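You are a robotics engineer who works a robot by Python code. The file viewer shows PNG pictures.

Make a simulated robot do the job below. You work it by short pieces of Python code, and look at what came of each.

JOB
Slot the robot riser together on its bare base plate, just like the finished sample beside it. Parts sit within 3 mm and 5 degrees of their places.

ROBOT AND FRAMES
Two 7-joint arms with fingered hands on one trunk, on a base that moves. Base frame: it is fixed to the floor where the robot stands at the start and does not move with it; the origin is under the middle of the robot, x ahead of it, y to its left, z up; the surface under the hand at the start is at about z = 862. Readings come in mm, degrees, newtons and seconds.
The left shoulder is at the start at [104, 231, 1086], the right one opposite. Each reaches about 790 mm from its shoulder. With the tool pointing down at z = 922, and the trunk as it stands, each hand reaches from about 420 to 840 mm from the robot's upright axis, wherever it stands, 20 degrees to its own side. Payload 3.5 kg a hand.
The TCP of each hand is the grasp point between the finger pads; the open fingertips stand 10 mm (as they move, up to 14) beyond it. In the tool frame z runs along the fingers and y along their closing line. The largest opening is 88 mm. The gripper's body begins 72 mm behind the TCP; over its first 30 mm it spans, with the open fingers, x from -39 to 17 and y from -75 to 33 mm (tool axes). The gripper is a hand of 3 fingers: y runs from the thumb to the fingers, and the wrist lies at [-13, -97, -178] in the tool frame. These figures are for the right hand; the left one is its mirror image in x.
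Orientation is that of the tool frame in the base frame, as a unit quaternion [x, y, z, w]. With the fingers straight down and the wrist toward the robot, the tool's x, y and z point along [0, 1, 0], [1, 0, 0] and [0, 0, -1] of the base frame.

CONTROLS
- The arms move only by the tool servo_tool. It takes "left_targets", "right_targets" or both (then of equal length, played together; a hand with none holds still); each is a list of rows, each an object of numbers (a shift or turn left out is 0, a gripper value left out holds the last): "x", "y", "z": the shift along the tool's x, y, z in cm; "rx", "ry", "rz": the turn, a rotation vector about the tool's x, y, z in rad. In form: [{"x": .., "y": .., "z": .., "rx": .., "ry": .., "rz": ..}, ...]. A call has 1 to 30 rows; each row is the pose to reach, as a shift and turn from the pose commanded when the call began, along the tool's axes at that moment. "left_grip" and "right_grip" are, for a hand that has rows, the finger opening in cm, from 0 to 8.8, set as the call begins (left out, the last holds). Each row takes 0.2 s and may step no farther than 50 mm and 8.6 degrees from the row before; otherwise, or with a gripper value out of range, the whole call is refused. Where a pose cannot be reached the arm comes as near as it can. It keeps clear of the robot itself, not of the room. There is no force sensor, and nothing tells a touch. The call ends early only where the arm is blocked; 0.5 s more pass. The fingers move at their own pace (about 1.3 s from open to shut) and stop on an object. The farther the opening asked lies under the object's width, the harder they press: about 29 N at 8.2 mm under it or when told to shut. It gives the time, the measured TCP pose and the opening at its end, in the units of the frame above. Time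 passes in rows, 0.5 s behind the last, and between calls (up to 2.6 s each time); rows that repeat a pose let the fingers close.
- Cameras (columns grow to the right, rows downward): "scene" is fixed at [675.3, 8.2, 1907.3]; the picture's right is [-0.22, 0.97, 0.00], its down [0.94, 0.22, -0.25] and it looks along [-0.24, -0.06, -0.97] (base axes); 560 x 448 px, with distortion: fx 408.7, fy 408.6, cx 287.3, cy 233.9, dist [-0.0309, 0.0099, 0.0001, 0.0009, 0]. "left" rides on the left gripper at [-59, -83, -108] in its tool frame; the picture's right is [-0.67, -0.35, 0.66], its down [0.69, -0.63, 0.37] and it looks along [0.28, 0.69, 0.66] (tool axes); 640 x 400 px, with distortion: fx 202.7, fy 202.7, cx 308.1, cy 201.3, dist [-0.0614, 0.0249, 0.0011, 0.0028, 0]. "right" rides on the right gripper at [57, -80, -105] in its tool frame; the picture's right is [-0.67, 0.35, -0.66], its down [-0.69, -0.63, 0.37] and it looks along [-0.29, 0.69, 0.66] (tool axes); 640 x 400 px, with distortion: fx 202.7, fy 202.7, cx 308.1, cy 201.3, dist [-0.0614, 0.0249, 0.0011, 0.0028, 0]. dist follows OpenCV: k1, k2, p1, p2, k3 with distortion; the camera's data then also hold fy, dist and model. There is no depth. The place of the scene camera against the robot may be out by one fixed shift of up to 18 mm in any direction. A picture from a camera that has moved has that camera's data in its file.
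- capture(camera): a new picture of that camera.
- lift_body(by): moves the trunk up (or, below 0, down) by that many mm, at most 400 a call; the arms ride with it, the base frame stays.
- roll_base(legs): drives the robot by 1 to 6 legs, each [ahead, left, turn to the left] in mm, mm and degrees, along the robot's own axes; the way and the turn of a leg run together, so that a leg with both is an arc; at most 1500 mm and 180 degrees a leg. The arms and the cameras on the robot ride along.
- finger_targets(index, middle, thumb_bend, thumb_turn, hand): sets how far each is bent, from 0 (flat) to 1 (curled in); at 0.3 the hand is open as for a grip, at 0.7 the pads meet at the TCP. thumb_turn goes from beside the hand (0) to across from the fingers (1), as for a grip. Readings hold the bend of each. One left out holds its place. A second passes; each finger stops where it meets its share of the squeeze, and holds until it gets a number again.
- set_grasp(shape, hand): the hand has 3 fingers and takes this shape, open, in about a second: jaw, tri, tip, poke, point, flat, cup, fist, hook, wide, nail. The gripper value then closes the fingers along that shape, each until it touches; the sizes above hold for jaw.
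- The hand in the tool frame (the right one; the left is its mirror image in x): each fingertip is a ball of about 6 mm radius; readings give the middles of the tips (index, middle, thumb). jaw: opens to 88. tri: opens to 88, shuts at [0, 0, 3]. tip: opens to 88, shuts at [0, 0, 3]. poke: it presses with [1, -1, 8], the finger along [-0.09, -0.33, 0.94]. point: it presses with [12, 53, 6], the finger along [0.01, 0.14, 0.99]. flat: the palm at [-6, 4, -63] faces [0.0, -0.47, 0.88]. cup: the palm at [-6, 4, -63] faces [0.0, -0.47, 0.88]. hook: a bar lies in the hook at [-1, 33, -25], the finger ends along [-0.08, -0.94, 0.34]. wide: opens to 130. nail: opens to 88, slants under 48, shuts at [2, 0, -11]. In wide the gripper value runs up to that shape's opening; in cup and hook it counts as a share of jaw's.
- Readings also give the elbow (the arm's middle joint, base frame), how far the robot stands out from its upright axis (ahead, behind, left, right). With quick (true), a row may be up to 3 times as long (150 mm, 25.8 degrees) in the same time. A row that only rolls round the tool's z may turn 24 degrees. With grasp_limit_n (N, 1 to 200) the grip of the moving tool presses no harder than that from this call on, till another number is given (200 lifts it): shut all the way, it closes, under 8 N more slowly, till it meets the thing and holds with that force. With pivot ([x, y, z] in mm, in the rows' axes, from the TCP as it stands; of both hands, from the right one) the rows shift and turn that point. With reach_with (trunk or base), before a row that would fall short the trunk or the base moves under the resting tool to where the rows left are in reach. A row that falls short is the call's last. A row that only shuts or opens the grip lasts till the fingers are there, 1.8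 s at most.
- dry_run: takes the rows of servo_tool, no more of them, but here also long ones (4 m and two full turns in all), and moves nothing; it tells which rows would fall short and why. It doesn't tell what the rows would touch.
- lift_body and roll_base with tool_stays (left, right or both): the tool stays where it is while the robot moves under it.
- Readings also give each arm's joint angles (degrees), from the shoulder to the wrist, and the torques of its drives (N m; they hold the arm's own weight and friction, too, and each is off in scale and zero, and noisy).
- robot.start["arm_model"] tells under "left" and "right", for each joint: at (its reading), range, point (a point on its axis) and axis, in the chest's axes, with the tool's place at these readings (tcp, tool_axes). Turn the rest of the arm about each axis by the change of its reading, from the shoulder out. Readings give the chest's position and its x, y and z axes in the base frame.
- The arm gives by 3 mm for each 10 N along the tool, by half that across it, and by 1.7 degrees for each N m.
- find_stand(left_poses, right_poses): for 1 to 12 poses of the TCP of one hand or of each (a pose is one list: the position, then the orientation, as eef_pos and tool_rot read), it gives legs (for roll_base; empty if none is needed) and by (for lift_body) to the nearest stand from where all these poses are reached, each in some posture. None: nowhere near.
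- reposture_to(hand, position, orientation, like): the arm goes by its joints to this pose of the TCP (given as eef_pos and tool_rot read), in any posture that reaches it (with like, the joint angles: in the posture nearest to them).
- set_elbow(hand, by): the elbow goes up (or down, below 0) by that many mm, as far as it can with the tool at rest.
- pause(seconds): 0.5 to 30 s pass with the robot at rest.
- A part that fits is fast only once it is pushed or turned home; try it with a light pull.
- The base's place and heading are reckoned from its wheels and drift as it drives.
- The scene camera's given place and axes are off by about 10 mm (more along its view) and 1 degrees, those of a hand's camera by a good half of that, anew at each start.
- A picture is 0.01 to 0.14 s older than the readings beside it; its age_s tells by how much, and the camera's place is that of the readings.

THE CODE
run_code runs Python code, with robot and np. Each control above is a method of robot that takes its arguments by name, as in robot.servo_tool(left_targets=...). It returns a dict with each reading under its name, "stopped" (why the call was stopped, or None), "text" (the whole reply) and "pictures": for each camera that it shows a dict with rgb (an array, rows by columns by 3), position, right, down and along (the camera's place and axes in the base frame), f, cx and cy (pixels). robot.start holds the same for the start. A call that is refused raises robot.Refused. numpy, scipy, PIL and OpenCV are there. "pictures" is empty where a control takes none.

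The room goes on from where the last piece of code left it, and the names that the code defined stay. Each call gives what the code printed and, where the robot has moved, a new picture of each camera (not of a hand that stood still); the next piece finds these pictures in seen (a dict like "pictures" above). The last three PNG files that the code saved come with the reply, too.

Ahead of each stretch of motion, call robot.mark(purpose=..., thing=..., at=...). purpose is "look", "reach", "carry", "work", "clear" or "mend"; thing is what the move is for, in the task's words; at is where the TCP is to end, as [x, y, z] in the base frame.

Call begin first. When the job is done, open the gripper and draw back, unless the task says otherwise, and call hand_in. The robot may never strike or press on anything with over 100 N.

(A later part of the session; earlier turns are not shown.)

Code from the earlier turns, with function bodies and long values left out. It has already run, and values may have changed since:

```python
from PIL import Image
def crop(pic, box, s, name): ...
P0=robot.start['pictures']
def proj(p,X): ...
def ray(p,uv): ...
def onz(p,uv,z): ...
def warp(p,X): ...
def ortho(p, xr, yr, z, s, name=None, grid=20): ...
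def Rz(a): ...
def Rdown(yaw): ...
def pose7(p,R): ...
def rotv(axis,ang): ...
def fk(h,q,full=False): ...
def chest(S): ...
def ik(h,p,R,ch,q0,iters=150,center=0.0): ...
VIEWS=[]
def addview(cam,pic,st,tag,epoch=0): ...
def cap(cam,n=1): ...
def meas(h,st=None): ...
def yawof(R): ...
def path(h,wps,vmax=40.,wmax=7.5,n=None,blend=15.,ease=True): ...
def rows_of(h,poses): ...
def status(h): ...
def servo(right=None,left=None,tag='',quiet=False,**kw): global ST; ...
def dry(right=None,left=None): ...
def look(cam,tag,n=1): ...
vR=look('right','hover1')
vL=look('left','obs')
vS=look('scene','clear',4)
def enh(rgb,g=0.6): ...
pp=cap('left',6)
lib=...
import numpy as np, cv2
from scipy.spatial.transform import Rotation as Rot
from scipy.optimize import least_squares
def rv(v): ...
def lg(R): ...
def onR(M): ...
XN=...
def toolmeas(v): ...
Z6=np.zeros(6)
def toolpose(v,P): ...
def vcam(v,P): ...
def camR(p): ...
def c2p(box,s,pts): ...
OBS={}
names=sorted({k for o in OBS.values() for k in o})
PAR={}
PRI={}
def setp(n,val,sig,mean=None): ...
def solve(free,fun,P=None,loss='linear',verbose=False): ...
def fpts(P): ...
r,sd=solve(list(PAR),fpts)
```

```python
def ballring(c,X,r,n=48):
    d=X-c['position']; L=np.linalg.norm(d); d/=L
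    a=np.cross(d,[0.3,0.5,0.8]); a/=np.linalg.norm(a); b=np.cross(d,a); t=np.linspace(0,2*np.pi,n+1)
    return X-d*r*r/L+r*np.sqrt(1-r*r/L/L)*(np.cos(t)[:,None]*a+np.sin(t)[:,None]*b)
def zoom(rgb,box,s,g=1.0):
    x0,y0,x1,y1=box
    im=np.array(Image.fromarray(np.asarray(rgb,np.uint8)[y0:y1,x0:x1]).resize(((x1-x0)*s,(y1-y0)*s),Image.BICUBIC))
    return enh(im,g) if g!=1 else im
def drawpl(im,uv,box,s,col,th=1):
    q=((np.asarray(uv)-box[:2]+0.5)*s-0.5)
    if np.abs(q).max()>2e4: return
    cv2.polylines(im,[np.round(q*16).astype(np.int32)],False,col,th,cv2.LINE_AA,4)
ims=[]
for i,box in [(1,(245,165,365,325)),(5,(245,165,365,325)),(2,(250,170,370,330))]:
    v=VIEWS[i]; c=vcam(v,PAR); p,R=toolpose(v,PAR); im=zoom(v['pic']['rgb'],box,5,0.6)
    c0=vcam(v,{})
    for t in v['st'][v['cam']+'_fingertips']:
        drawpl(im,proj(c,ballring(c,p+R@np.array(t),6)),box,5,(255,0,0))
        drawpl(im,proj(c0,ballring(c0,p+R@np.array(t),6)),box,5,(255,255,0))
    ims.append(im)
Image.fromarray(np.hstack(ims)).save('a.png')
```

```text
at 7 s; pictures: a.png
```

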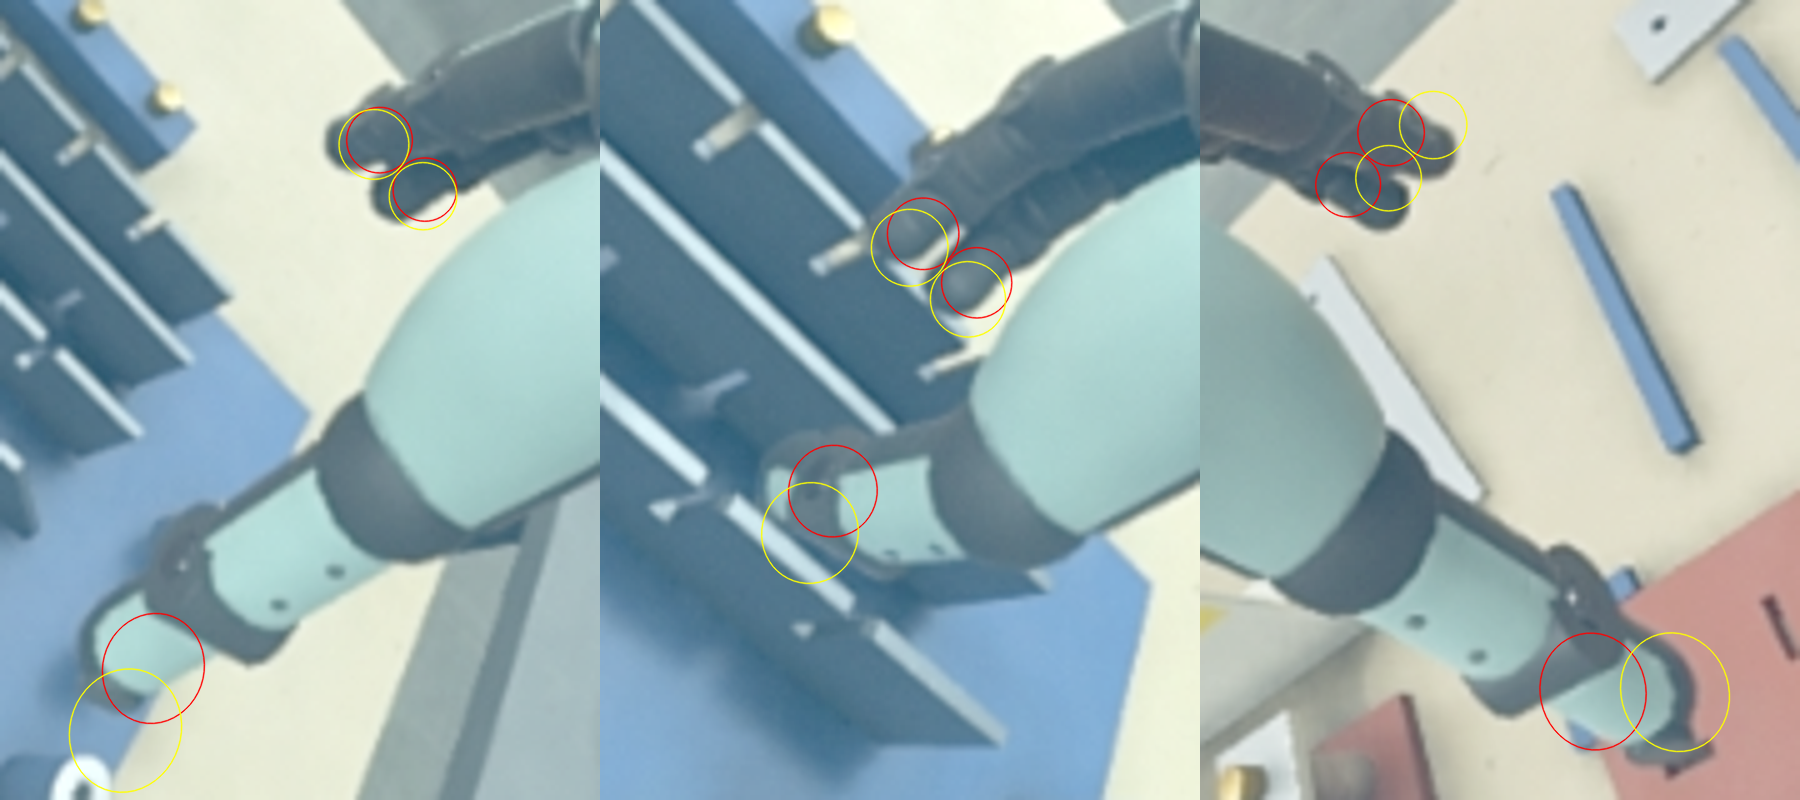

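```python
TIP={1:c2p((245,165),5,{0:(362,138),1:(405,190),2:(135,655)}),5:c2p((245,165),5,{0:(308,232),1:(372,280),2:(208,485)}),2:c2p((250,170),5,{0:(222,140),1:(178,195),2:(440,700)})}
def ftips(P):
    out=[]
    for i,o in TIP.items():
        v=VIEWS[i]; c=vcam(v,P); p,R=toolpose(v,P)
        out.append(((proj(c,[p+R@np.array(v['st'][v['cam']+'_fingertips'][k]) for k in o])-np.array(list(o.values())))/1.5).ravel())
    return np.concatenate(out)
PRI['cam_right']=(Z6,np.array([7,7,7,.8,.8,.8])); PRI['cam_left']=PRI['cam_right']
r,sd=solve(list(PAR),lambda P:np.r_[fpts(P),ftips(P)])
print(np.sqrt(np.mean(fpts(PAR)**2))*0.4, ftips(PAR)*1.5)
for n in PAR: print(n,PAR[n],sd[n])
```

```text
0.2067199924351933 [ 0.05  0.84  0.5   0.05  0.44 -0.07 -0.38  0.44 -2.61  0.34  1.54 -0.14 -0.75  1.03 -0.55  0.24 -0.96 -1.25]
cam_scene [-4.35 -1.81 -1.57 -0.58 -0.07  0.14] [7.56 5.74 2.94 0.31 0.41 0.16]
cam_right [  3.19 -11.19 -10.08  -0.02  -0.26  -0.15] [1.03 0.88 1.15 0.22 0.22 0.17]
cam_left [-5.13 -4.24 -1.87 -0.66 -0.25  0.14] [1.12 0.9  1.15 0.18 0.2  0.16]
v1 [ 0.33 -0.16  0.09 -0.04 -0.04 -0.03] [0.47 0.47 0.47 0.11 0.11 0.1 ]
v2 [-0.11 -0.38 -0.29 -0.03 -0.01 -0.03] [0.47 0.48 0.47 0.12 0.11 0.1 ]
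v5 [-0.3   0.33  0.05  0.04  0.03  0.03] [0.45 0.45 0.46 0.11 0.11 0.1 ]
v6 [ 0.09  0.21  0.14  0.   -0.02  0.02] [0.48 0.49 0.48 0.11 0.12 0.1 ]
pt_c4 [ 431.86 -185.04  895.44] [1.6  1.57 4.46]
pt_c4e [ 419.55 -315.01  901.7 ] [1.31 1.11 3.12]
pt_cFL [526.94 191.75 869.52] [43.97 44.48 78.04]
pt_cFR [512.42 -91.23 855.79] [1.05 0.9  1.95]
pt_cNL [318.45 211.57 871.91] [13.56 44.74 88.41]
pt_cNR [297.3 -46.7 875.9] [13.15 81.03 57.14]
pt_gFL [489.83 100.92 859.55] [0.9  0.93 1.66]
pt_gFR [481.44   1.16 859.28] [0.9  0.89 1.75]
pt_hFL [506.43 153.69 858.75] [1.07 1.14 2.  ]
pt_hFR [489.53 -54.55 859.22] [0.91 0.85 1.76]
pt_hNL [337.75 167.63 859.33] [1.03 1.32 2.14]
pt_hNR [320.01 -40.62 858.92] [0.99 0.96 1.79]
pt_l1 [ 478.05 -189.12  907.17] [0.98 0.77 1.56]
pt_l1e [ 454.37 -444.6   910.72] [1.6  1.82 2.44]
pt_l2 [ 522.18 -192.89  907.74] [1.09 0.77 1.6 ]
pt_l3 [ 566.64 -196.53  908.5 ] [1.24 0.78 1.65]
pt_p1 [ 643.05 -191.75  891.24] [1.32 0.88 1.72]
pt_p2 [ 637.64 -251.4   892.27] [1.38 0.93 1.69]
pt_p3 [ 632.63 -310.47  891.72] [1.46 1.04 1.69]
pt_p4 [ 627.9  -369.88  892.4 ] [1.53 1.3  1.83]
pt_rFL [ 593.11 -174.42  860.88] [1.24 0.88 1.83]
pt_rFR [ 562.35 -546.05  861.92] [1.91 1.96 2.37]
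pt_rNL [ 277.64 -147.62  856.05] [1.01 1.23 1.84]
pt_rNR [ 248.57 -523.96  859.28] [1.66 2.62 3.5 ]
pt_sFR [454.81 -51.79 859.06] [0.88 0.87 1.74]
pt_sML [422.2  160.59 859.17] [0.9  0.98 1.59]
pt_sMR [405.15 -47.69 859.2 ] [0.92 1.05 1.69]
pt_sNL [372.62 164.73 859.29] [0.93 1.02 1.54]
pt_sp1 [ 277.39 -512.12  871.37] [ 5.21 45.75 88.79]
pt_sp2 [ 334.12 -495.38  911.29] [1.52 1.96 3.09]
pt_sp3 [ 393.62 -498.01  913.62] [1.44 2.48 2.58]
pt_sp4 [ 452.79 -503.83  912.12] [1.55 2.17 2.31]
pt_t1L [749.79  -3.57 857.03] [1.4  1.3  2.52]
pt_t1R [ 739.88 -171.82  857.02] [1.48 1.08 2.07]
at 7 s; pictures: none, as the robot has not moved
```

```python
from scipy.ndimage import map_coordinates
def eul(d): return rv([0,0,d[2]])@rv([d[0],0,0])@rv([0,d[1],0])
def uneul(R):
    z,x,y=Rot.from_matrix(R).as_euler('ZXY',degrees=True); return np.array([x,y,z])
def earclip(poly):
    poly=np.asarray(poly); idx=list(range(len(poly))); tr=[]
    cr=lambda a,b,c:(b[0]-a[0])*(c[1]-a[1])-(b[1]-a[1])*(c[0]-a[0])
    sg=np.sign(sum(cr((0,0),poly[i-1],poly[i]) for i in idx))
    g=0
    while len(idx)>3 and g<5000:
        g+=1; k=g%len(idx); a,b,c=idx[k-1],idx[k],idx[(k+1)%len(idx)]
        if cr(poly[a],poly[b],poly[c])*sg<=1e-9: continue
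        if any(all(sg*cr(poly[i],poly[j],poly[m])>=-1e-9 for i,j in((a,b),(b,c),(c,a))) for m in idx if m not in(a,b,c)): continue
        tr.append((a,b,c)); idx.pop(k)
    tr.append(tuple(idx[:3])); return tr
class G:
    def __init__(s,topo): s.V=[]; s.E=[]; s.T=[]; s.n=0; s.topo=topo; s.cyl=[]
    def add(s,V): V=np.asarray(V,float); s.V.append(V); o=s.n; s.n+=len(V); return o
    def loop(s,V):
        o=s.add(V); n=len(V)
        if s.topo: s.E+=[(o+i,o+(i+1)%n) for i in range(n)]
    def prism(s,poly,a,b,ax,side=True):
        poly=np.asarray(poly,float); n=len(poly)
        o=s.add(np.insert(poly,ax,a,1)); s.add(np.insert(poly,ax,b,1))
        if s.topo:
            for i in range(n):
                j=(i+1)%n; s.E+=[(o+i,o+j),(o+n+i,o+n+j)]+([(o+i,o+n+i)] if side else [])
                s.T+=[(o+i,o+j,o+n+j),(o+i,o+n+j,o+n+i)]
            for t in earclip(poly): s.T+=[tuple(o+k for k in t),tuple(o+n+k for k in t)]
    def cylinder(s,r,z0,z1,x=0,y=0):
        s.cyl.append((s.n,NC)); s.prism(circ(x,y,r),z0,z1,2,False)
NC=32; _t=np.arange(NC)*2*np.pi/NC; _c=np.c_[np.cos(_t),np.sin(_t)]*1.003
def circ(x,y,r): return _c*r+[x,y]
def rect(x,y,w,l): return np.array([[x-w/2,y-l/2],[x+w/2,y-l/2],[x+w/2,y+l/2],[x-w/2,y+l/2]])
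def atz(p,z): return np.c_[p,np.full(len(p),z)]
def g_base(g,P):
    W,L,T,pitch,sv,sl,sw,gu,gv,gl,hu,hv,hd=P['d_base']
    g.prism(rect(0,0,W,L),-T,0,2)
    for a in(-1,1):
        for k in(-1,0,1): g.loop(atz(rect(k*pitch,a*sv,sw,sl),0.01))
        for b in(-1,1): g.loop(atz(rect(b*gu,a*gv,gl,sw),0.01)); g.loop(atz(circ(b*hu,a*hv,hd/2),0.01))
def notch(y,z0,z1,w,c,d):
    s=np.sign(z1-z0); return [(y-d*(w/2+c),z0),(y-d*w/2,z0+s*c),(y-d*w/2,z1),(y+d*w/2,z1),(y+d*w/2,z0+s*c),(y+d*(w/2+c),z0)]
def tab(y,w,h,c): return [(y-w/2,0),(y-w/2,-h+c),(y-w/2+c,-h),(y+w/2-c,-h),(y+w/2,-h+c),(y+w/2,0)]
def g_long(g,P,up=True):
    L,pit=P['d_long']; H,t,w,c,dep=P['d_rib']; tv,tw,th_,tc=P['d_tab']
    pl=[(-L/2,0)]+tab(-tv,tw,th_,tc)
    if not up:
        for k in(-1.5,-.5,.5,1.5): pl+=notch(k*pit,0,dep,w,c,1)
    pl+=tab(tv,tw,th_,tc)+[(L/2,0),(L/2,H)]
    if up:
        for k in(1.5,.5,-.5,-1.5): pl+=notch(k*pit,H,H-dep,w,c,-1)
    g.prism(pl+[(-L/2,H)],-t/2,t/2,0)
def g_mid(g,P): g_long(g,P,False)
def g_cross(g,P):
    L,pit=P['d_cross']; H,t,w,c,dep=P['d_rib']
    g.prism([(-L/2,0)]+notch(-pit,0,dep,w,c,1)+notch(pit,0,dep,w,c,1)+[(L/2,0),(L/2,H)]+notch(0,H,H-dep,w,c,-1)+[(-L/2,H)],-t/2,t/2,0)
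def g_gus(g,P):   # origin: tab centre; upright edge at +y
    a,b,H,top,toe=P['d_gus']; t=P['d_rib'][1]; tw,th_,tc=P['d_gtab']
    g.prism([(-b,0)]+tab(0,tw,th_,tc)+[(a,0),(a,H),(a-top,H),(-b,toe)],-t/2,t/2,0)
def g_sp(g,P):
    D,H,b,sd_,sh=P['d_sp']; g.cylinder(D/2,0,H); g.loop(atz(circ(0,0,b/2),H+.01)); g.cylinder(sd_/2,-sh,0)
def g_pin(g,P):
    D,H,d,l=P['d_pin']; g.cylinder(D/2,0,H); g.cylinder(d/2,-l,0)
def g_top(g,P):   # long along x, origin at its underside
    L,W,T,hu,hd=P['d_top']; g.prism(rect(0,0,L,W),0,T,2)
    for a in(-1,1): g.loop(atz(circ(a*hu,0,hd/2),T+.01))
def g_rack(g,P): W,L,T=P['d_rack']; g.prism(rect(0,0,W,L),-T,0,2)
def g_hold(g,P): W,L,T=P['d_hold']; g.prism(rect(0,0,W,L),-T,0,2)
def g_bar(g,P): W,L,T=P['d_bar']; g.prism(rect(0,0,W,L),-T,0,2)
GEO=dict(base=g_base,long=g_long,mid=g_mid,cross=g_cross,gus=g_gus,sp=g_sp,pin=g_pin,top=g_top,rack=g_rack,hold=g_hold,bar=g_bar)
DIMS=dict(base=['d_base'],long=['d_long','d_rib','d_tab'],mid=['d_long','d_rib','d_tab'],cross=['d_cross','d_rib'],gus=['d_gus','d_rib','d_gtab'],sp=['d_sp'],pin=['d_pin'],top=['d_top'],rack=['d_rack'],hold=['d_hold'],bar=['d_bar'])
_GC={}
def geom(kind,P,topo=False):
    key=(kind,topo)+tuple(P[d].tobytes() for d in DIMS[kind])
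    if key not in _GC:
        if len(_GC)>3000: _GC.clear()
        g=G(topo); GEO[kind](g,P); g.V=np.vstack(g.V); _GC[key]=g
    return _GC[key]
OBJ={}   # name -> (kind,parent)
def setobj(n,kind,pose,sig,parent=None): OBJ[n]=(kind,parent); setp(n,pose,sig)
def opose(n,P,v=None):
    d=P[n]; p=d[:3]; R=eul(d[3:]); par=OBJ[n][1]
    if par is None: return p,R
    p0,R0=toolpose(v,P) if par=='tool' else opose(par,P,v)
    return p0+R0@p,R0@R
def overts(n,P,v=None):
    p,R=opose(n,P,v); return geom(OBJ[n][0],P).V@R.T+p
def occluded(o,X,TR,eps=0.6):
    if len(X)==0: return np.zeros(0,bool)
    A,B,C=TR[:,0],TR[:,1],TR[:,2]; e1=B-A; e2=C-A; s=o-A; q=np.cross(s,e1); nrm=np.cross(e2,e1); su=np.cross(e2,s); tn=(e2*q).sum(1)
    out=np.zeros(len(X),bool)
    for k in range(0,len(X),1000):
        D=X[k:k+1000]-o; L=np.linalg.norm(D,axis=1); D=D/L[:,None]
        det=D@nrm.T; det[np.abs(det)<1e-9]=1e-9
        u=(D@su.T)/det; w=(D@q.T)/det; t=tn/det
        out[k:k+1000]=((u>=0)&(w>=0)&(u+w<=1)&(t>5)&(t<L[:,None]-eps)).any(1)
    return out
def handmask(v,P):
    h,w=v['pic']['rgb'].shape[:2]; m=np.zeros((h,w),np.uint8)
    for pl in v.get('mask',[]): cv2.fillPoly(m,[np.int32(pl)],1)
    if v['cam']=='scene': return m
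    c=vcam(v,P); p,R=toolpose(v,P); tp=[p+R@np.array(t) for t in v['st'][v['cam']+'_fingertips']]
    mir=(lambda q:np.c_[614-np.array(q)[:,0],np.array(q)[:,1]+6]) if v['cam']=='left' else np.array
    cv2.fillPoly(m,[np.int32(mir([(660,150),(530,163),(470,186),(450,189),(420,172),(385,157),(362,156),(350,195),(322,228),(314,255),(333,283),(360,272),(386,256),(407,290),(427,317),(440,350),(458,410),(660,410)]))],1)
    for k,kn in zip(range(3),([(364,160),(335,172),(364,195)],[(364,175),(345,210)],[(322,240),(333,283),(300,250)])):
        ring=proj(c,ballring(c,tp[k],7.5,16)); pts=np.vstack([ring,mir(kn)])
        cv2.fillPoly(m,[cv2.convexHull(np.int32(np.round(pts)))],1)
    return m
def samples(v,objs,P,step=2.0,occ=None,mask=True):
    c=vcam(v,P); o=c['position']; TR=[]; out={}
    for n in (occ if occ is not None else objs):
        g=geom(OBJ[n][0],P,True); TR.append(overts(n,P,v)[np.array(g.T)])
    TR=np.concatenate(TR); hm=handmask(v,P); H,W=hm.shape
    for n in objs:
        g=geom(OBJ[n][0],P,True); V=overts(n,P,v); E=list(g.E)
        for (o0,k) in g.cyl:
            cen=V[o0:o0+k].mean(0); d=((V[o0:o0+k]-cen)*(V[o0:o0+k]-o)).sum(1)
            for i in range(k):
                j=(i+1)%k
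                if d[i]*d[j]<0: m=i if abs(d[i])<abs(d[j]) else j; E.append((o0+m,o0+k+m))
        E=np.array(E); A=V[E[:,0]]; B=V[E[:,1]]; Ln=np.linalg.norm(A-B,axis=1)
        dist=np.linalg.norm((A+B)/2-o,axis=1); cnt=np.maximum(1,np.round(Ln/dist*c['f']*1.5/step)).astype(int)
        ei=np.repeat(np.arange(len(E)),cnt); t=np.concatenate([(np.arange(k)+.5)/k for k in cnt])
        X=A[ei]*(1-t[:,None])+B[ei]*t[:,None]; Xc=(X-o)@c['R']
        ok=(Xc[:,2]>20)&(np.hypot(Xc[:,0],Xc[:,1])<2.1*Xc[:,2]); ei,t,X=ei[ok],t[ok],X[ok]
        if len(X)==0: continue
        uv=proj(c,X); ok=(uv[:,0]>3)&(uv[:,0]<W-4)&(uv[:,1]>3)&(uv[:,1]<H-4); ei,t,X,uv=ei[ok],t[ok],X[ok],uv[ok]
        if mask: ok=hm[np.round(uv[:,1]).astype(int),np.round(uv[:,0]).astype(int)]==0; ei,t,X,uv=ei[ok],t[ok],X[ok],uv[ok]
        ok=~occluded(o,X,TR); ei,t,X,uv=ei[ok],t[ok],X[ok],uv[ok]
        if len(X)==0: continue
        d=(B-A)[ei]/Ln[ei,None]; tg=(proj(c,X+0.1*d)-uv)/0.1; sc=np.linalg.norm(tg,axis=1); tg/=sc[:,None]+1e-9
        out[n]=dict(i=E[ei,0],j=E[ei,1],t=t,uv=uv,nrm=np.c_[-tg[:,1],tg[:,0]],sp=sc*Ln[ei]/cnt[ei],len=sc*Ln[ei],X=X)
    return out
def overlay(v,objs,box=None,s=3,name=None,P=None,g=0.7,occ=None,meas=None):
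    P=P or PAR; H,W=v['pic']['rgb'].shape[:2]; box=box or (0,0,W,H); im=zoom(v['pic']['rgb'],box,s,g).copy()
    cols=[(255,0,0),(255,255,0),(0,255,0),(255,0,255),(255,128,0)]
    if objs:
      for k,(n,sm) in enumerate(samples(v,objs,P,step=max(0.5,6./s),occ=occ).items()):
        for q in (sm['uv']-box[:2]+.5)*s-.5: cv2.circle(im,(int(q[0]*16),int(q[1]*16)),10,cols[k%5],-1,cv2.LINE_AA,4)
    if name: Image.fromarray(im).save(name)
    return im
for n in list(PAR):
    if n.startswith('pt_'): PAR.pop(n)
setp('d_base',[220,280,8,50,104.5,22.5,6.6,75,50,22.5,85,104.5,12.5],2)
setp('d_long',[257,50],5); setp('d_rib',[48,6,6.6,1.5,24],[4,1,1,1,4]); setp('d_tab',[104.5,22,7,1],[1,1,2,1]); setp('d_cross',[131,50],5)
setp('d_gus',[21,21,40,10,8],5); setp('d_gtab',[22,7,1],1); setp('d_sp',[24,50,8,12,7],[3,5,2,1,1]); setp('d_pin',[16,12,8,25],[3,3,1,5])
setp('d_top',[210,50,6,85,9],3); setp('d_rack',[316,376,10],8); setp('d_hold',[30,230,28],8); setp('d_bar',[150,12,10],5)
th=-4.7; big=[10,10,10,1,1,2]
setobj('base','base',[413.5,56.5,859.2,0,0,th],big)
setobj('rack','rack',[420.5,-348,861,0,0,th],big)
setobj('hold','hold',[635.3,-281,880,0,0,th],big)
def rk(x,y): return np.array([468,-317,0])+Rz(th)@[x,y,0]
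for k,kind in enumerate(['long','mid','long']): setobj('L%d'%(k+1),kind,np.r_[rk(45*k+2,0)+[0,0,861],0,0,th],[10,10,10,2,1,2])
for k in range(4): setobj('C%d'%(4-k),'cross',np.r_[rk(-45*(k+1)+1,63)+[0,0,851],0,0,th],[10,10,10,2,1,2])
for k in range(4): setobj('G%d'%(4-k),'gus',np.r_[rk(-45*(k+1)+1,-90)+[0,0,861],0,0,th],[10,10,10,2,1,2])
for k,p in enumerate([(274.5,-491),(334,-495),(393.6,-499),(453,-504)]): setobj('S%d'%(k+1),'sp',[*p,862,0,0,0],[10,10,10,1,1,.01])
for k,p in enumerate([(643,-191.7),(637.6,-251.4),(632.6,-310.5),(627.9,-369.9)]): setobj('P%d'%(k+1),'pin',[*p,880,0,0,0],[10,10,10,.5,.5,.01])
setobj('T1','top',[744.8,-87.7,851,0,0,86.6],[10,10,10,.3,.3,5]); setobj('T2','top',[712,247,851,0,0,10.5],[10,10,10,.3,.3,5])
setobj('bar1','bar',[634,-17,861,0,0,th],big); setobj('bar2','bar',[643,92,861,0,0,th],big)
ALL=list(OBJ)
setp('v3',Z6,[.5,.5,.5,.12,.12,.12]); setp('v4',Z6,[.5,.5,.5,.12,.12,.12])
overlay(VIEWS[5],ALL,(0,0,370,400),4,'a.png'); overlay(VIEWS[1],ALL,(0,0,320,400),4,'b.png'); overlay(VIEWS[7],ALL,(85,130,420,440),4,'c.png');
```

```text
at 7 s; pictures: a.png, b.png, c.png
```

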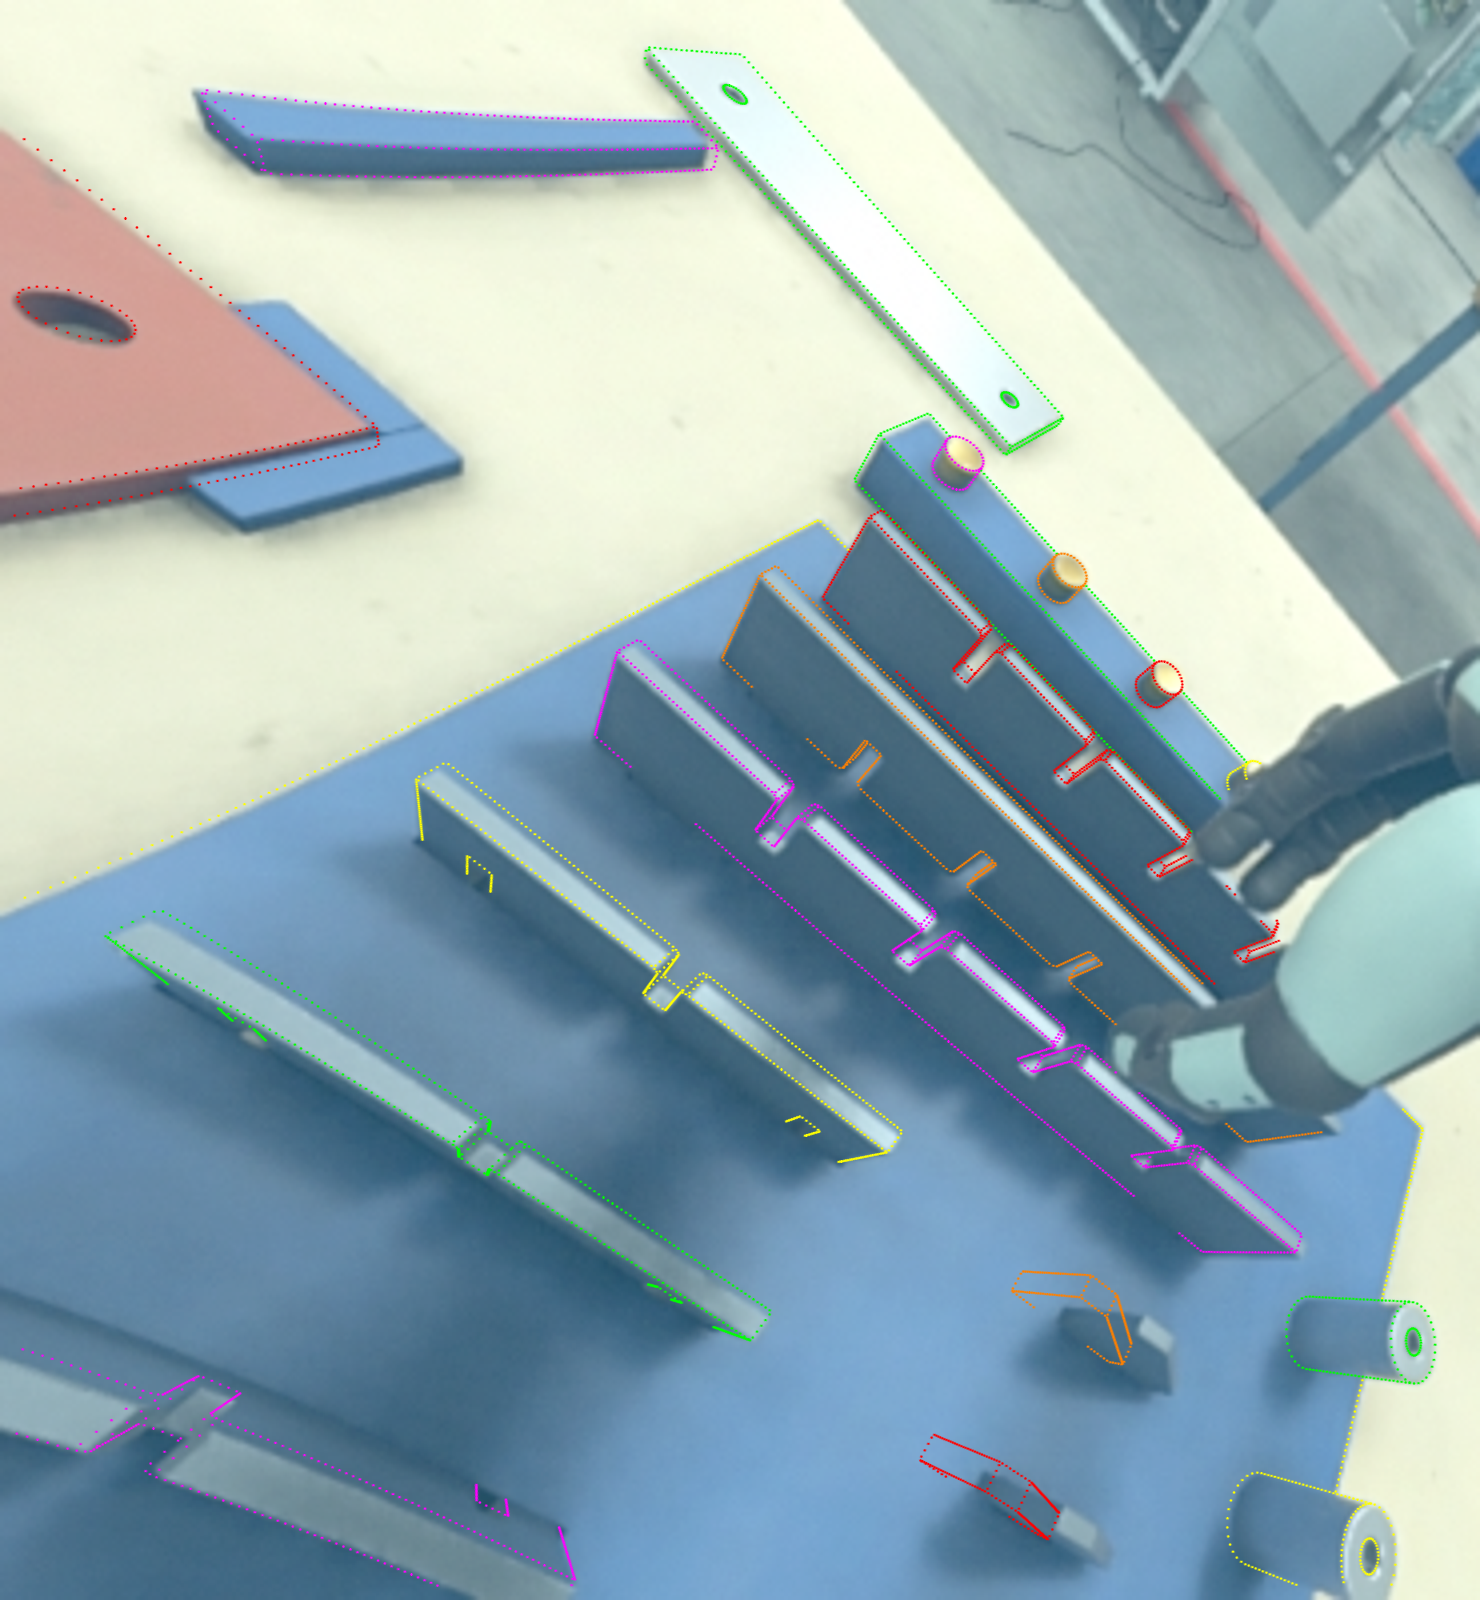

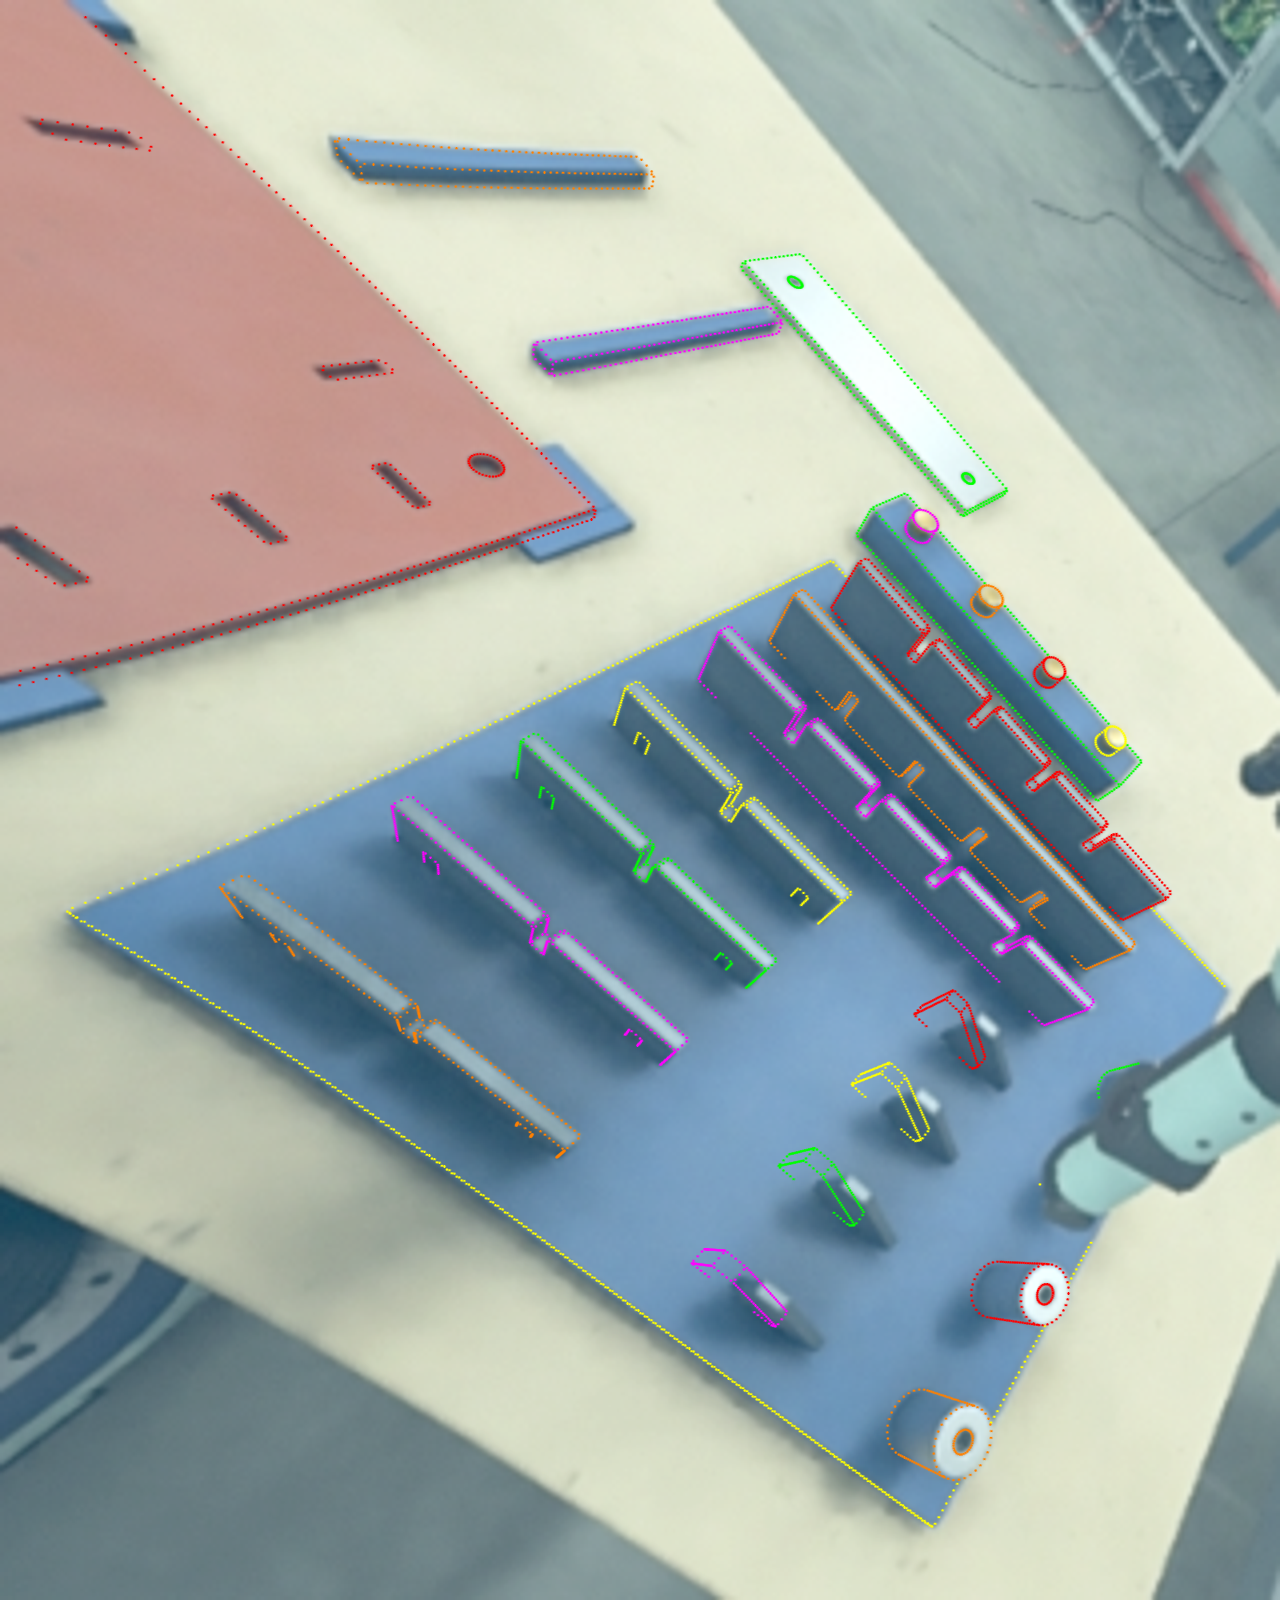

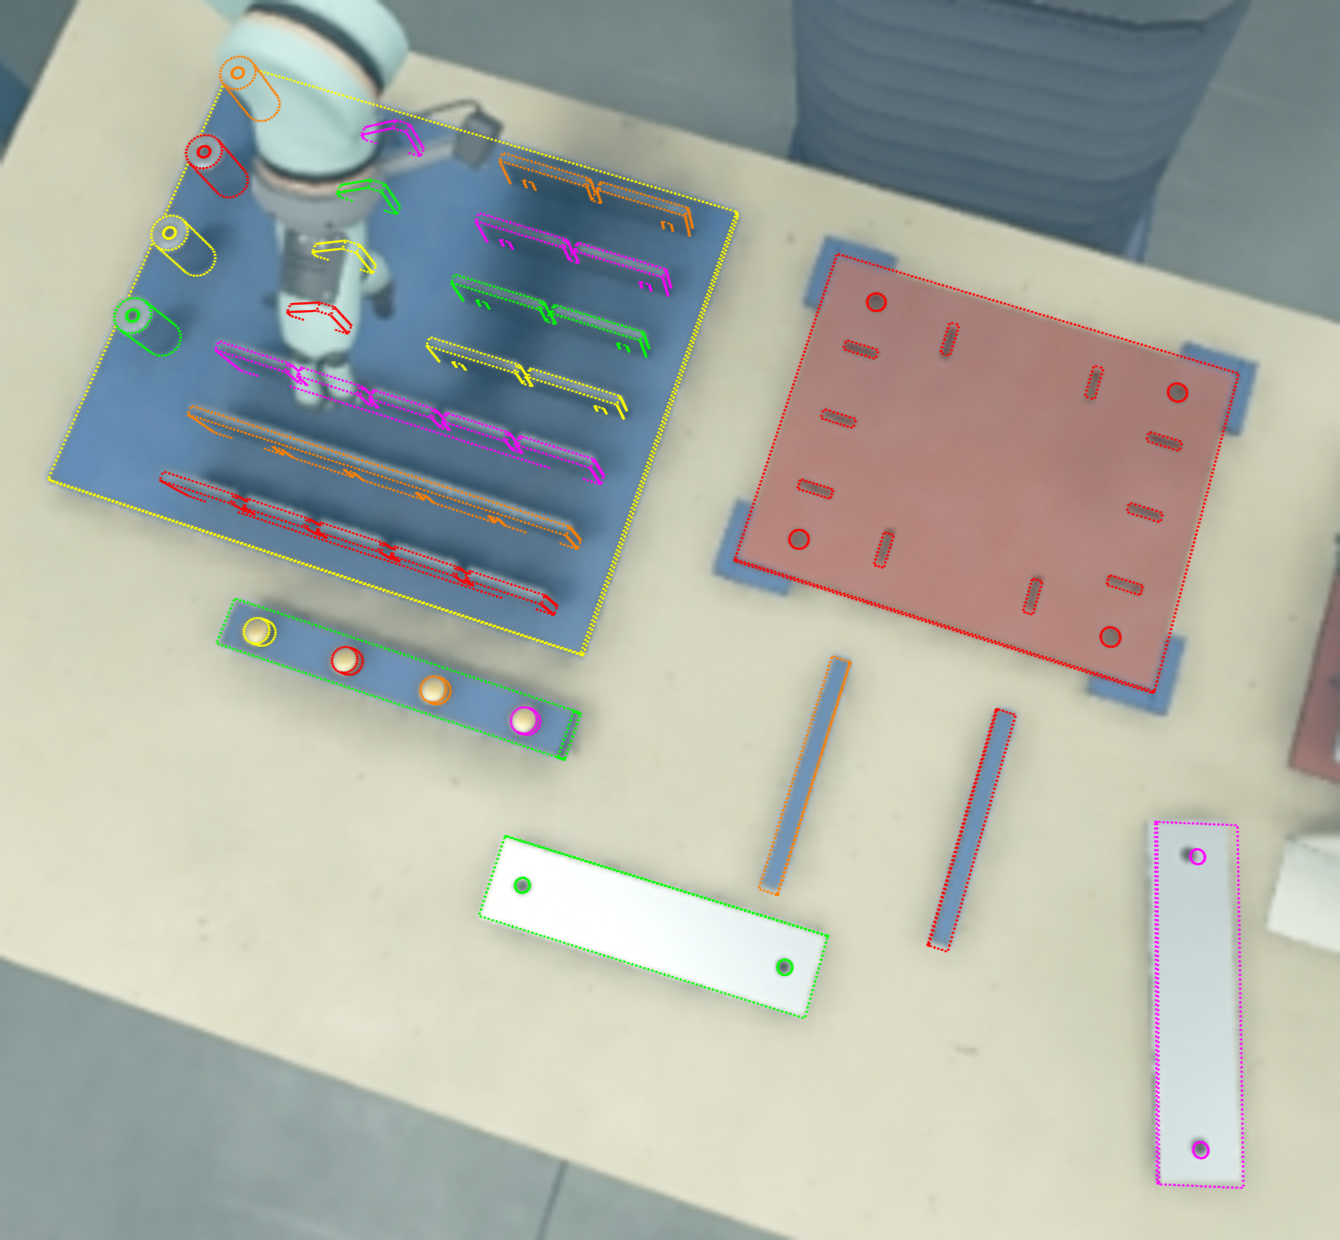

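```python
from scipy.spatial import cKDTree
import time
def measure(v,objs,P,rng=2.0,occ=None,thr=4.0,step=2.0):
    sm=samples(v,objs,P,step=step,occ=occ)
    if not sm: return {}
    if 'fim' not in v: v['fim']=v['pic']['rgb'].astype(np.float32)
    im=v['fim']; uv=np.vstack([s['uv'] for s in sm.values()]); nr=np.vstack([s['nrm'] for s in sm.values()]); tg=np.c_[nr[:,1],-nr[:,0]]
    ds=0.25; off=np.arange(-rng-1.0,rng+1.0+1e-6,ds); prof=0
    for a in(-0.7,0,0.7):
        Q=(uv[:,None,:]+off[None,:,None]*nr[:,None,:]+a*tg[:,None,:]).astype(np.float32)
        prof=prof+cv2.remap(im,Q[...,0],Q[...,1],cv2.INTER_CUBIC,borderMode=cv2.BORDER_REPLICATE)/3
    gr=np.linalg.norm(prof[:,6:]-prof[:,:-6],axis=2)/(6*ds); o2=off[3:-3]
    pk=(gr[:,1:-1]>gr[:,:-2])&(gr[:,1:-1]>=gr[:,2:]); g1=gr[:,1:-1]; o3=o2[1:-1]
    score=np.where(pk,np.sqrt(g1)*np.exp(-0.5*(o3/(0.6*rng))**2),0); k=score.argmax(1); r=np.arange(len(k))
    a,b,c=gr[r,k],gr[r,k+1],gr[r,k+2]; d=o3[k]+ds*0.5*(a-c)/np.minimum(a-2*b+c,-1e-6)
    ok=(score[r,k]>0)&(b>thr); q=uv+d[:,None]*nr
    # crowding: other model edges close by
    dn=samples(v,occ if occ is not None else objs,P,step=0.9,occ=occ); U=np.vstack([s['uv'] for s in dn.values()]); N=np.vstack([s['nrm'] for s in dn.values()])
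    dd,ii=cKDTree(U).query(uv,k=min(24,len(U))); rel=U[ii]-uv[:,None]; perp=(rel*nr[:,None]).sum(2); alo=np.abs((rel*tg[:,None]).sum(2)); par=np.abs((N[ii]*nr[:,None]).sum(2))
    oth=(alo<0.8)&(np.abs(perp)>0.3)
    near=np.where(oth,np.abs(perp),9).min(1)
    steal=(oth&(par>0.8)&(np.abs(perp-d[:,None])<np.abs(d[:,None])-0.1)).any(1)
    ok&=~steal
    sig=np.sqrt(0.25**2+(3.0/np.maximum(b,1))**2+np.where(near<1.2,0.9,np.where(near<2.2,0.45,0))**2)
    out={}; i0=0
    for n,s in sm.items():
        m=len(s['t']); sl=slice(i0,i0+m); i0+=m; kk=ok[sl]
        if kk.sum()<3: continue
        w=np.sqrt(np.clip(s['sp']/2.0,0.05,1))/sig[sl]*np.minimum(1,(25/np.maximum(s['len'],1))**0.25)
        out[n]=dict(i=s['i'][kk],j=s['j'][kk],t=s['t'][kk],q=q[sl][kk],nrm=s['nrm'][kk],w=w[kk],d=d[sl][kk],n0=m)
    return out
def eres(v,n,m,P,c=None):
    V=overts(n,P,v); X=V[m['i']]*(1-m['t'][:,None])+V[m['j']]*m['t'][:,None]
    return ((proj(c or vcam(v,P),X)-m['q'])*m['nrm']).sum(1)
def deps(v,n):
    d=['cam_'+v['cam'],'int_'+v['cam'],'v%d'%v['id']]+DIMS[OBJ[n][0]]
    while n is not None and n!='tool': d.append(n); n=OBJ[n][1]
    return d
def efit(vo,free,rngs=(3,2,1.5),extra=None,P=None,verbose=True,thr=4.0,inner=3):
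    """vo: list of (view, objects to measure[, occluders])"""
    P=PAR if P is None else P
    sz=[len(P[n]) for n in free]; ix=dict(zip(free,np.r_[0,np.cumsum(sz)])); N=sum(sz)
    mu=np.concatenate([PRI[n][0] for n in free]); sg=np.concatenate([PRI[n][1] for n in free]); eps=1e-3
    for rng in rngs:
        M=[(e[0],measure(e[0],e[1],P,rng,occ=e[2] if len(e)>2 else None,thr=thr)) for e in vo]
        blocks=[]
        for v,mm in M:
            c0=vcam(v,P); cs={}
            for n,m in mm.items():
                r0=eres(v,n,m,P,c0); cols=[];J=[]
                for d in deps(v,n):
                    if d not in ix: continue
                    for k in range(len(P[d])):
                        Q=dict(P); Q[d]=P[d].copy(); Q[d][k]+=eps
                        if d[:4] in('cam_','int_') or d=='v%d'%v['id']:
                            if (d,k) not in cs: cs[d,k]=vcam(v,Q)
                            c=cs[d,k]
                        else: c=c0
                        J.append((eres(v,n,m,Q,c)-r0)/eps); cols.append(ix[d]+k)
                if cols: blocks.append((np.array(cols),np.array(J).T,r0,m['w'],True))
        if extra is not None:
            r0=extra(P); J=[]
            for d in free:
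                for k in range(len(P[d])):
                    Q=dict(P); Q[d]=P[d].copy(); Q[d][k]+=eps; J.append((extra(Q)-r0)/eps)
            blocks.append((np.arange(N),np.array(J).T,r0,np.ones(len(r0)),False))
        x0=np.concatenate([P[n] for n in free]); dx=np.zeros(N)
        for it in range(inner+3):
            H=np.diag(1/sg**2); b=-(x0-mu)/sg**2
            for cols,J,r0,w,rob in blocks:
                r=r0+J@dx[cols]; cc=max(0.35,rng*(0.5 if it==0 else 0.25)); W=w*w/((1+(r/cc)**2) if rob else 1)
                H[np.ix_(cols,cols)]+=J.T@(J*W[:,None]); b[cols]-=J.T@(W*r0)
            dx=np.linalg.solve(H,b)
        for n in free: P[n]=(x0+dx)[ix[n]:ix[n]+len(P[n])]
    sd=np.sqrt(np.diag(np.linalg.inv(H))); SD.update({n:sd[ix[n]:ix[n]+len(P[n])] for n in free})
    if verbose:
        for v,mm in M:
            rr={n:eres(v,n,m,P) for n,m in mm.items()}
            if rr: print('view',v['id'],v['cam'],v['tag'],'mad %.2f'%np.median(np.abs(np.concatenate(list(rr.values())))),' '.join('%s:%d/%d(%.2f)'%(n,len(r),mm[n]['n0'],np.median(np.abs(r))) for n,r in rr.items()) if verbose>1 else '')
    return M
SD={}
def show(*ns):
    for n in ns: print('%9s'%n,PAR[n],'+-',SD.get(n,''))
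for k in range(1,5): PAR['G%d'%k][:2]+=[-2.5,-17]
for k in range(1,5): PAR['C%d'%k][0]-=1
PAR['T2'][1]-=4; PAR['bar1'][0]-=2; PAR['bar2'][0]-=2; PAR['d_base'][7]=74
VIEWS[0]['mask']=[[(305,150),(365,150),(360,215),(340,245),(332,272),(308,272),(312,220)],[(120,100),(165,100),(156,165),(126,165)]]
VIEWS[7]['mask']=[[(130,120),(190,120),(215,155),(212,175),(186,182),(186,212),(176,235),(155,235),(145,175)]]
VIEWS[6]['mask']=[[(250,0),(310,0),(296,70),(250,70)]]
vo=[(VIEWS[i],ALL) for i in [0,1,2,3,4,5,6,7]]
t0=time.time()
M=efit(vo,ALL+['d_rack','d_hold','d_bar'],rngs=(4,3),verbose=False); print(time.time()-t0)
dims=[n for n in PAR if n.startswith('d_')]
cams=['cam_scene','cam_left','cam_right']+['v%d'%i for i in range(1,7)]
M=efit(vo,ALL+dims+cams,rngs=(3,2,1.5,1.5),extra=ftips); print(time.time()-t0)
show(*(cams+dims+ALL))
overlay(VIEWS[5],ALL,(0,0,370,400),4,'a.png'); overlay(VIEWS[2],ALL,(300,0,640,400),4,'b.png');
```

```text
25.235322952270508
view 0 scene start mad 0.14 
view 1 right start mad 0.12 
view 2 left start mad 0.09 
view 3 left lifted mad 0.10 
view 4 right lifted mad 0.12 
view 5 right hover1 mad 0.12 
view 6 left obs mad 0.14 
view 7 scene clear mad 0.14 
77.00698494911194
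cam_scene [-3.41 -2.08 -0.49 -0.6   0.02  0.21] +- [1.61 1.31 1.23 0.08 0.1  0.08]
 cam_left [-5.56 -3.64 -2.66 -0.51 -0.35  0.04] +- [0.55 0.52 0.81 0.1  0.09 0.11]
cam_right [  5.18 -11.98 -11.52   0.04  -0.54   0.01] +- [0.67 0.64 0.8  0.11 0.1  0.11]
       v1 [ 0.11 -0.    0.4  -0.07 -0.05 -0.02] +- [0.31 0.32 0.31 0.07 0.07 0.07]
       v2 [-0.32 -0.9  -1.04  0.02  0.02  0.01] +- [0.33 0.34 0.31 0.08 0.08 0.07]
       v3 [ 0.4   0.54 -0.05  0.04  0.02  0.06] +- [0.33 0.34 0.31 0.08 0.08 0.07]
       v4 [-0.16  0.28  0.22  0.01  0.01  0.06] +- [0.31 0.32 0.31 0.07 0.07 0.07]
       v5 [ 0.14  0.18 -0.44  0.05  0.02 -0.04] +- [0.32 0.34 0.32 0.07 0.07 0.07]
       v6 [-0.08  0.1   0.99 -0.08  0.05 -0.08] +- [0.46 0.47 0.38 0.09 0.09 0.07]
   d_base [218.93 278.72   9.22  49.82 104.48  22.63   5.81  72.18  49.77  22.7   84.68 104.5   12.6 ] +- [0.26 0.31 0.12 0.06 0.13 0.1  0.03 0.1  0.07 0.11 0.1  0.12 0.04]
   d_long [258.17  49.69] +- [0.3  0.07]
    d_rib [49.48  4.9   6.04  1.88 25.52] +- [0.15 0.01 0.06 0.05 0.13]
    d_tab [104.43  21.99   7.     1.  ] +- [0.77 0.93 2.   1.  ]
  d_cross [131.19  49.81] +- [0.17 0.12]
    d_gus [15.58 28.98 44.46 11.74  9.49] +- [2.81 2.82 0.7  0.2  0.69]
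   d_gtab [22.  7.  1.] +- [1. 1. 1.]
     d_sp [23.69 50.35  7.58 12.    7.  ] +- [0.08 0.27 0.13 1.   1.  ]
    d_pin [15.31 13.58  8.   25.  ] +- [0.07 0.11 1.   5.  ]
    d_top [208.59  49.     7.11  84.72   8.32] +- [0.27 0.11 0.13 0.16 0.17]
   d_rack [318.79 378.59  10.72] +- [0.36 0.47 0.15]
   d_hold [ 29.56 228.45  29.44] +- [0.09 0.29 0.13]
    d_bar [148.35  11.75  10.53] +- [0.27 0.07 0.09]
     base [412.65  55.44 859.58  -0.07   0.08  -4.6 ] +- [0.52 0.48 0.85 0.08 0.09 0.08]
     rack [ 420.24 -349.76  860.96    0.06    0.15   -4.6 ] +- [0.78 0.59 0.87 0.08 0.09 0.09]
     hold [ 635.09 -281.76  879.12    0.01   -0.16   -4.57] +- [0.74 0.52 0.87 0.09 0.18 0.09]
       L1 [ 467.48 -318.29  861.62   -0.08    0.09   -4.66] +- [0.75 0.55 0.86 0.09 0.12 0.09]
       L2 [ 512.41 -321.92  861.9    -0.12   -0.31   -4.65] +- [0.76 0.54 0.86 0.1  0.13 0.09]
       L3 [ 557.13 -325.47  861.67   -0.04   -0.45   -4.62] +- [0.78 0.54 0.87 0.09 0.16 0.09]
       C4 [ 428.   -250.37  849.47    0.02    0.08   -4.64] +- [0.69 0.53 0.85 0.15 0.14 0.09]
       C3 [ 383.18 -246.79  849.46   -0.01    0.16   -4.66] +- [0.69 0.56 0.86 0.18 0.14 0.09]
       C2 [ 338.49 -243.22  849.79    0.03    0.07   -4.65] +- [0.69 0.59 0.86 0.16 0.12 0.09]
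       C1 [ 293.41 -239.42  849.84   -0.06    0.5    -4.71] +- [0.73 0.69 0.94 0.39 0.28 0.1 ]
       G4 [ 414.56 -416.08  861.28   -0.05    0.28   -4.18] +- [0.9  2.85 1.09 0.59 0.34 0.35]
       G3 [ 369.78 -412.6   861.22   -0.16    0.19   -4.41] +- [0.89 2.85 1.07 0.54 0.2  0.23]
       G2 [ 323.46 -408.34  853.57   -0.86   -1.87   -5.26] +- [0.98 2.9  1.56 1.01 0.64 0.73]
       G1 [ 280.43 -405.45  861.06   -0.2    -0.15   -4.7 ] +- [0.9  2.86 1.31 0.47 0.32 0.37]
       S1 [ 273.21 -494.33  854.29    1.4     0.58    0.  ] +- [0.98 1.24 1.62 0.71 0.27 0.01]
       S2 [ 332.55 -497.72  859.38    0.12    0.81    0.  ] +- [0.98 0.86 1.07 0.53 0.3  0.01]
       S3 [ 392.47 -502.72  861.26   -1.34    0.18    0.  ] +- [0.96 0.78 0.99 0.31 0.2  0.01]
       S4 [ 452.04 -507.66  860.85   -1.3     0.18   -0.  ] +- [0.98 0.73 0.98 0.31 0.23 0.01]
       P1 [ 642.55 -192.49  878.87    0.06   -0.04    0.  ] +- [0.68 0.49 0.88 0.44 0.43 0.01]
       P2 [ 637.83 -252.    878.99    0.02   -0.3    -0.  ] +- [0.73 0.51 0.89 0.43 0.43 0.01]
       P3 [ 632.77 -311.45  879.2    -0.25   -0.05   -0.  ] +- [0.78 0.54 0.9  0.41 0.42 0.01]
       P4 [ 628.16 -370.98  879.02   -0.71    0.03    0.  ] +- [0.85 0.59 0.92 0.39 0.4  0.01]
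       T1 [744.86 -88.65 849.51  -1.16  -0.03  86.97] +- [0.67 0.55 0.94 0.17 0.09 0.1 ]
       T2 [710.09 243.14 849.69  -0.15   0.31  12.2 ] +- [0.66 0.64 1.11 0.28 0.24 0.13]
     bar1 [631.59 -16.95 860.74  -0.75   0.02  -4.55] +- [0.58 0.47 0.87 0.4  0.12 0.1 ]
     bar2 [640.4   92.09 860.73  -0.85   0.06  -4.53] +- [0.57 0.5  0.91 0.51 0.14 0.12]
at 7 s; pictures: a.png, b.png
```

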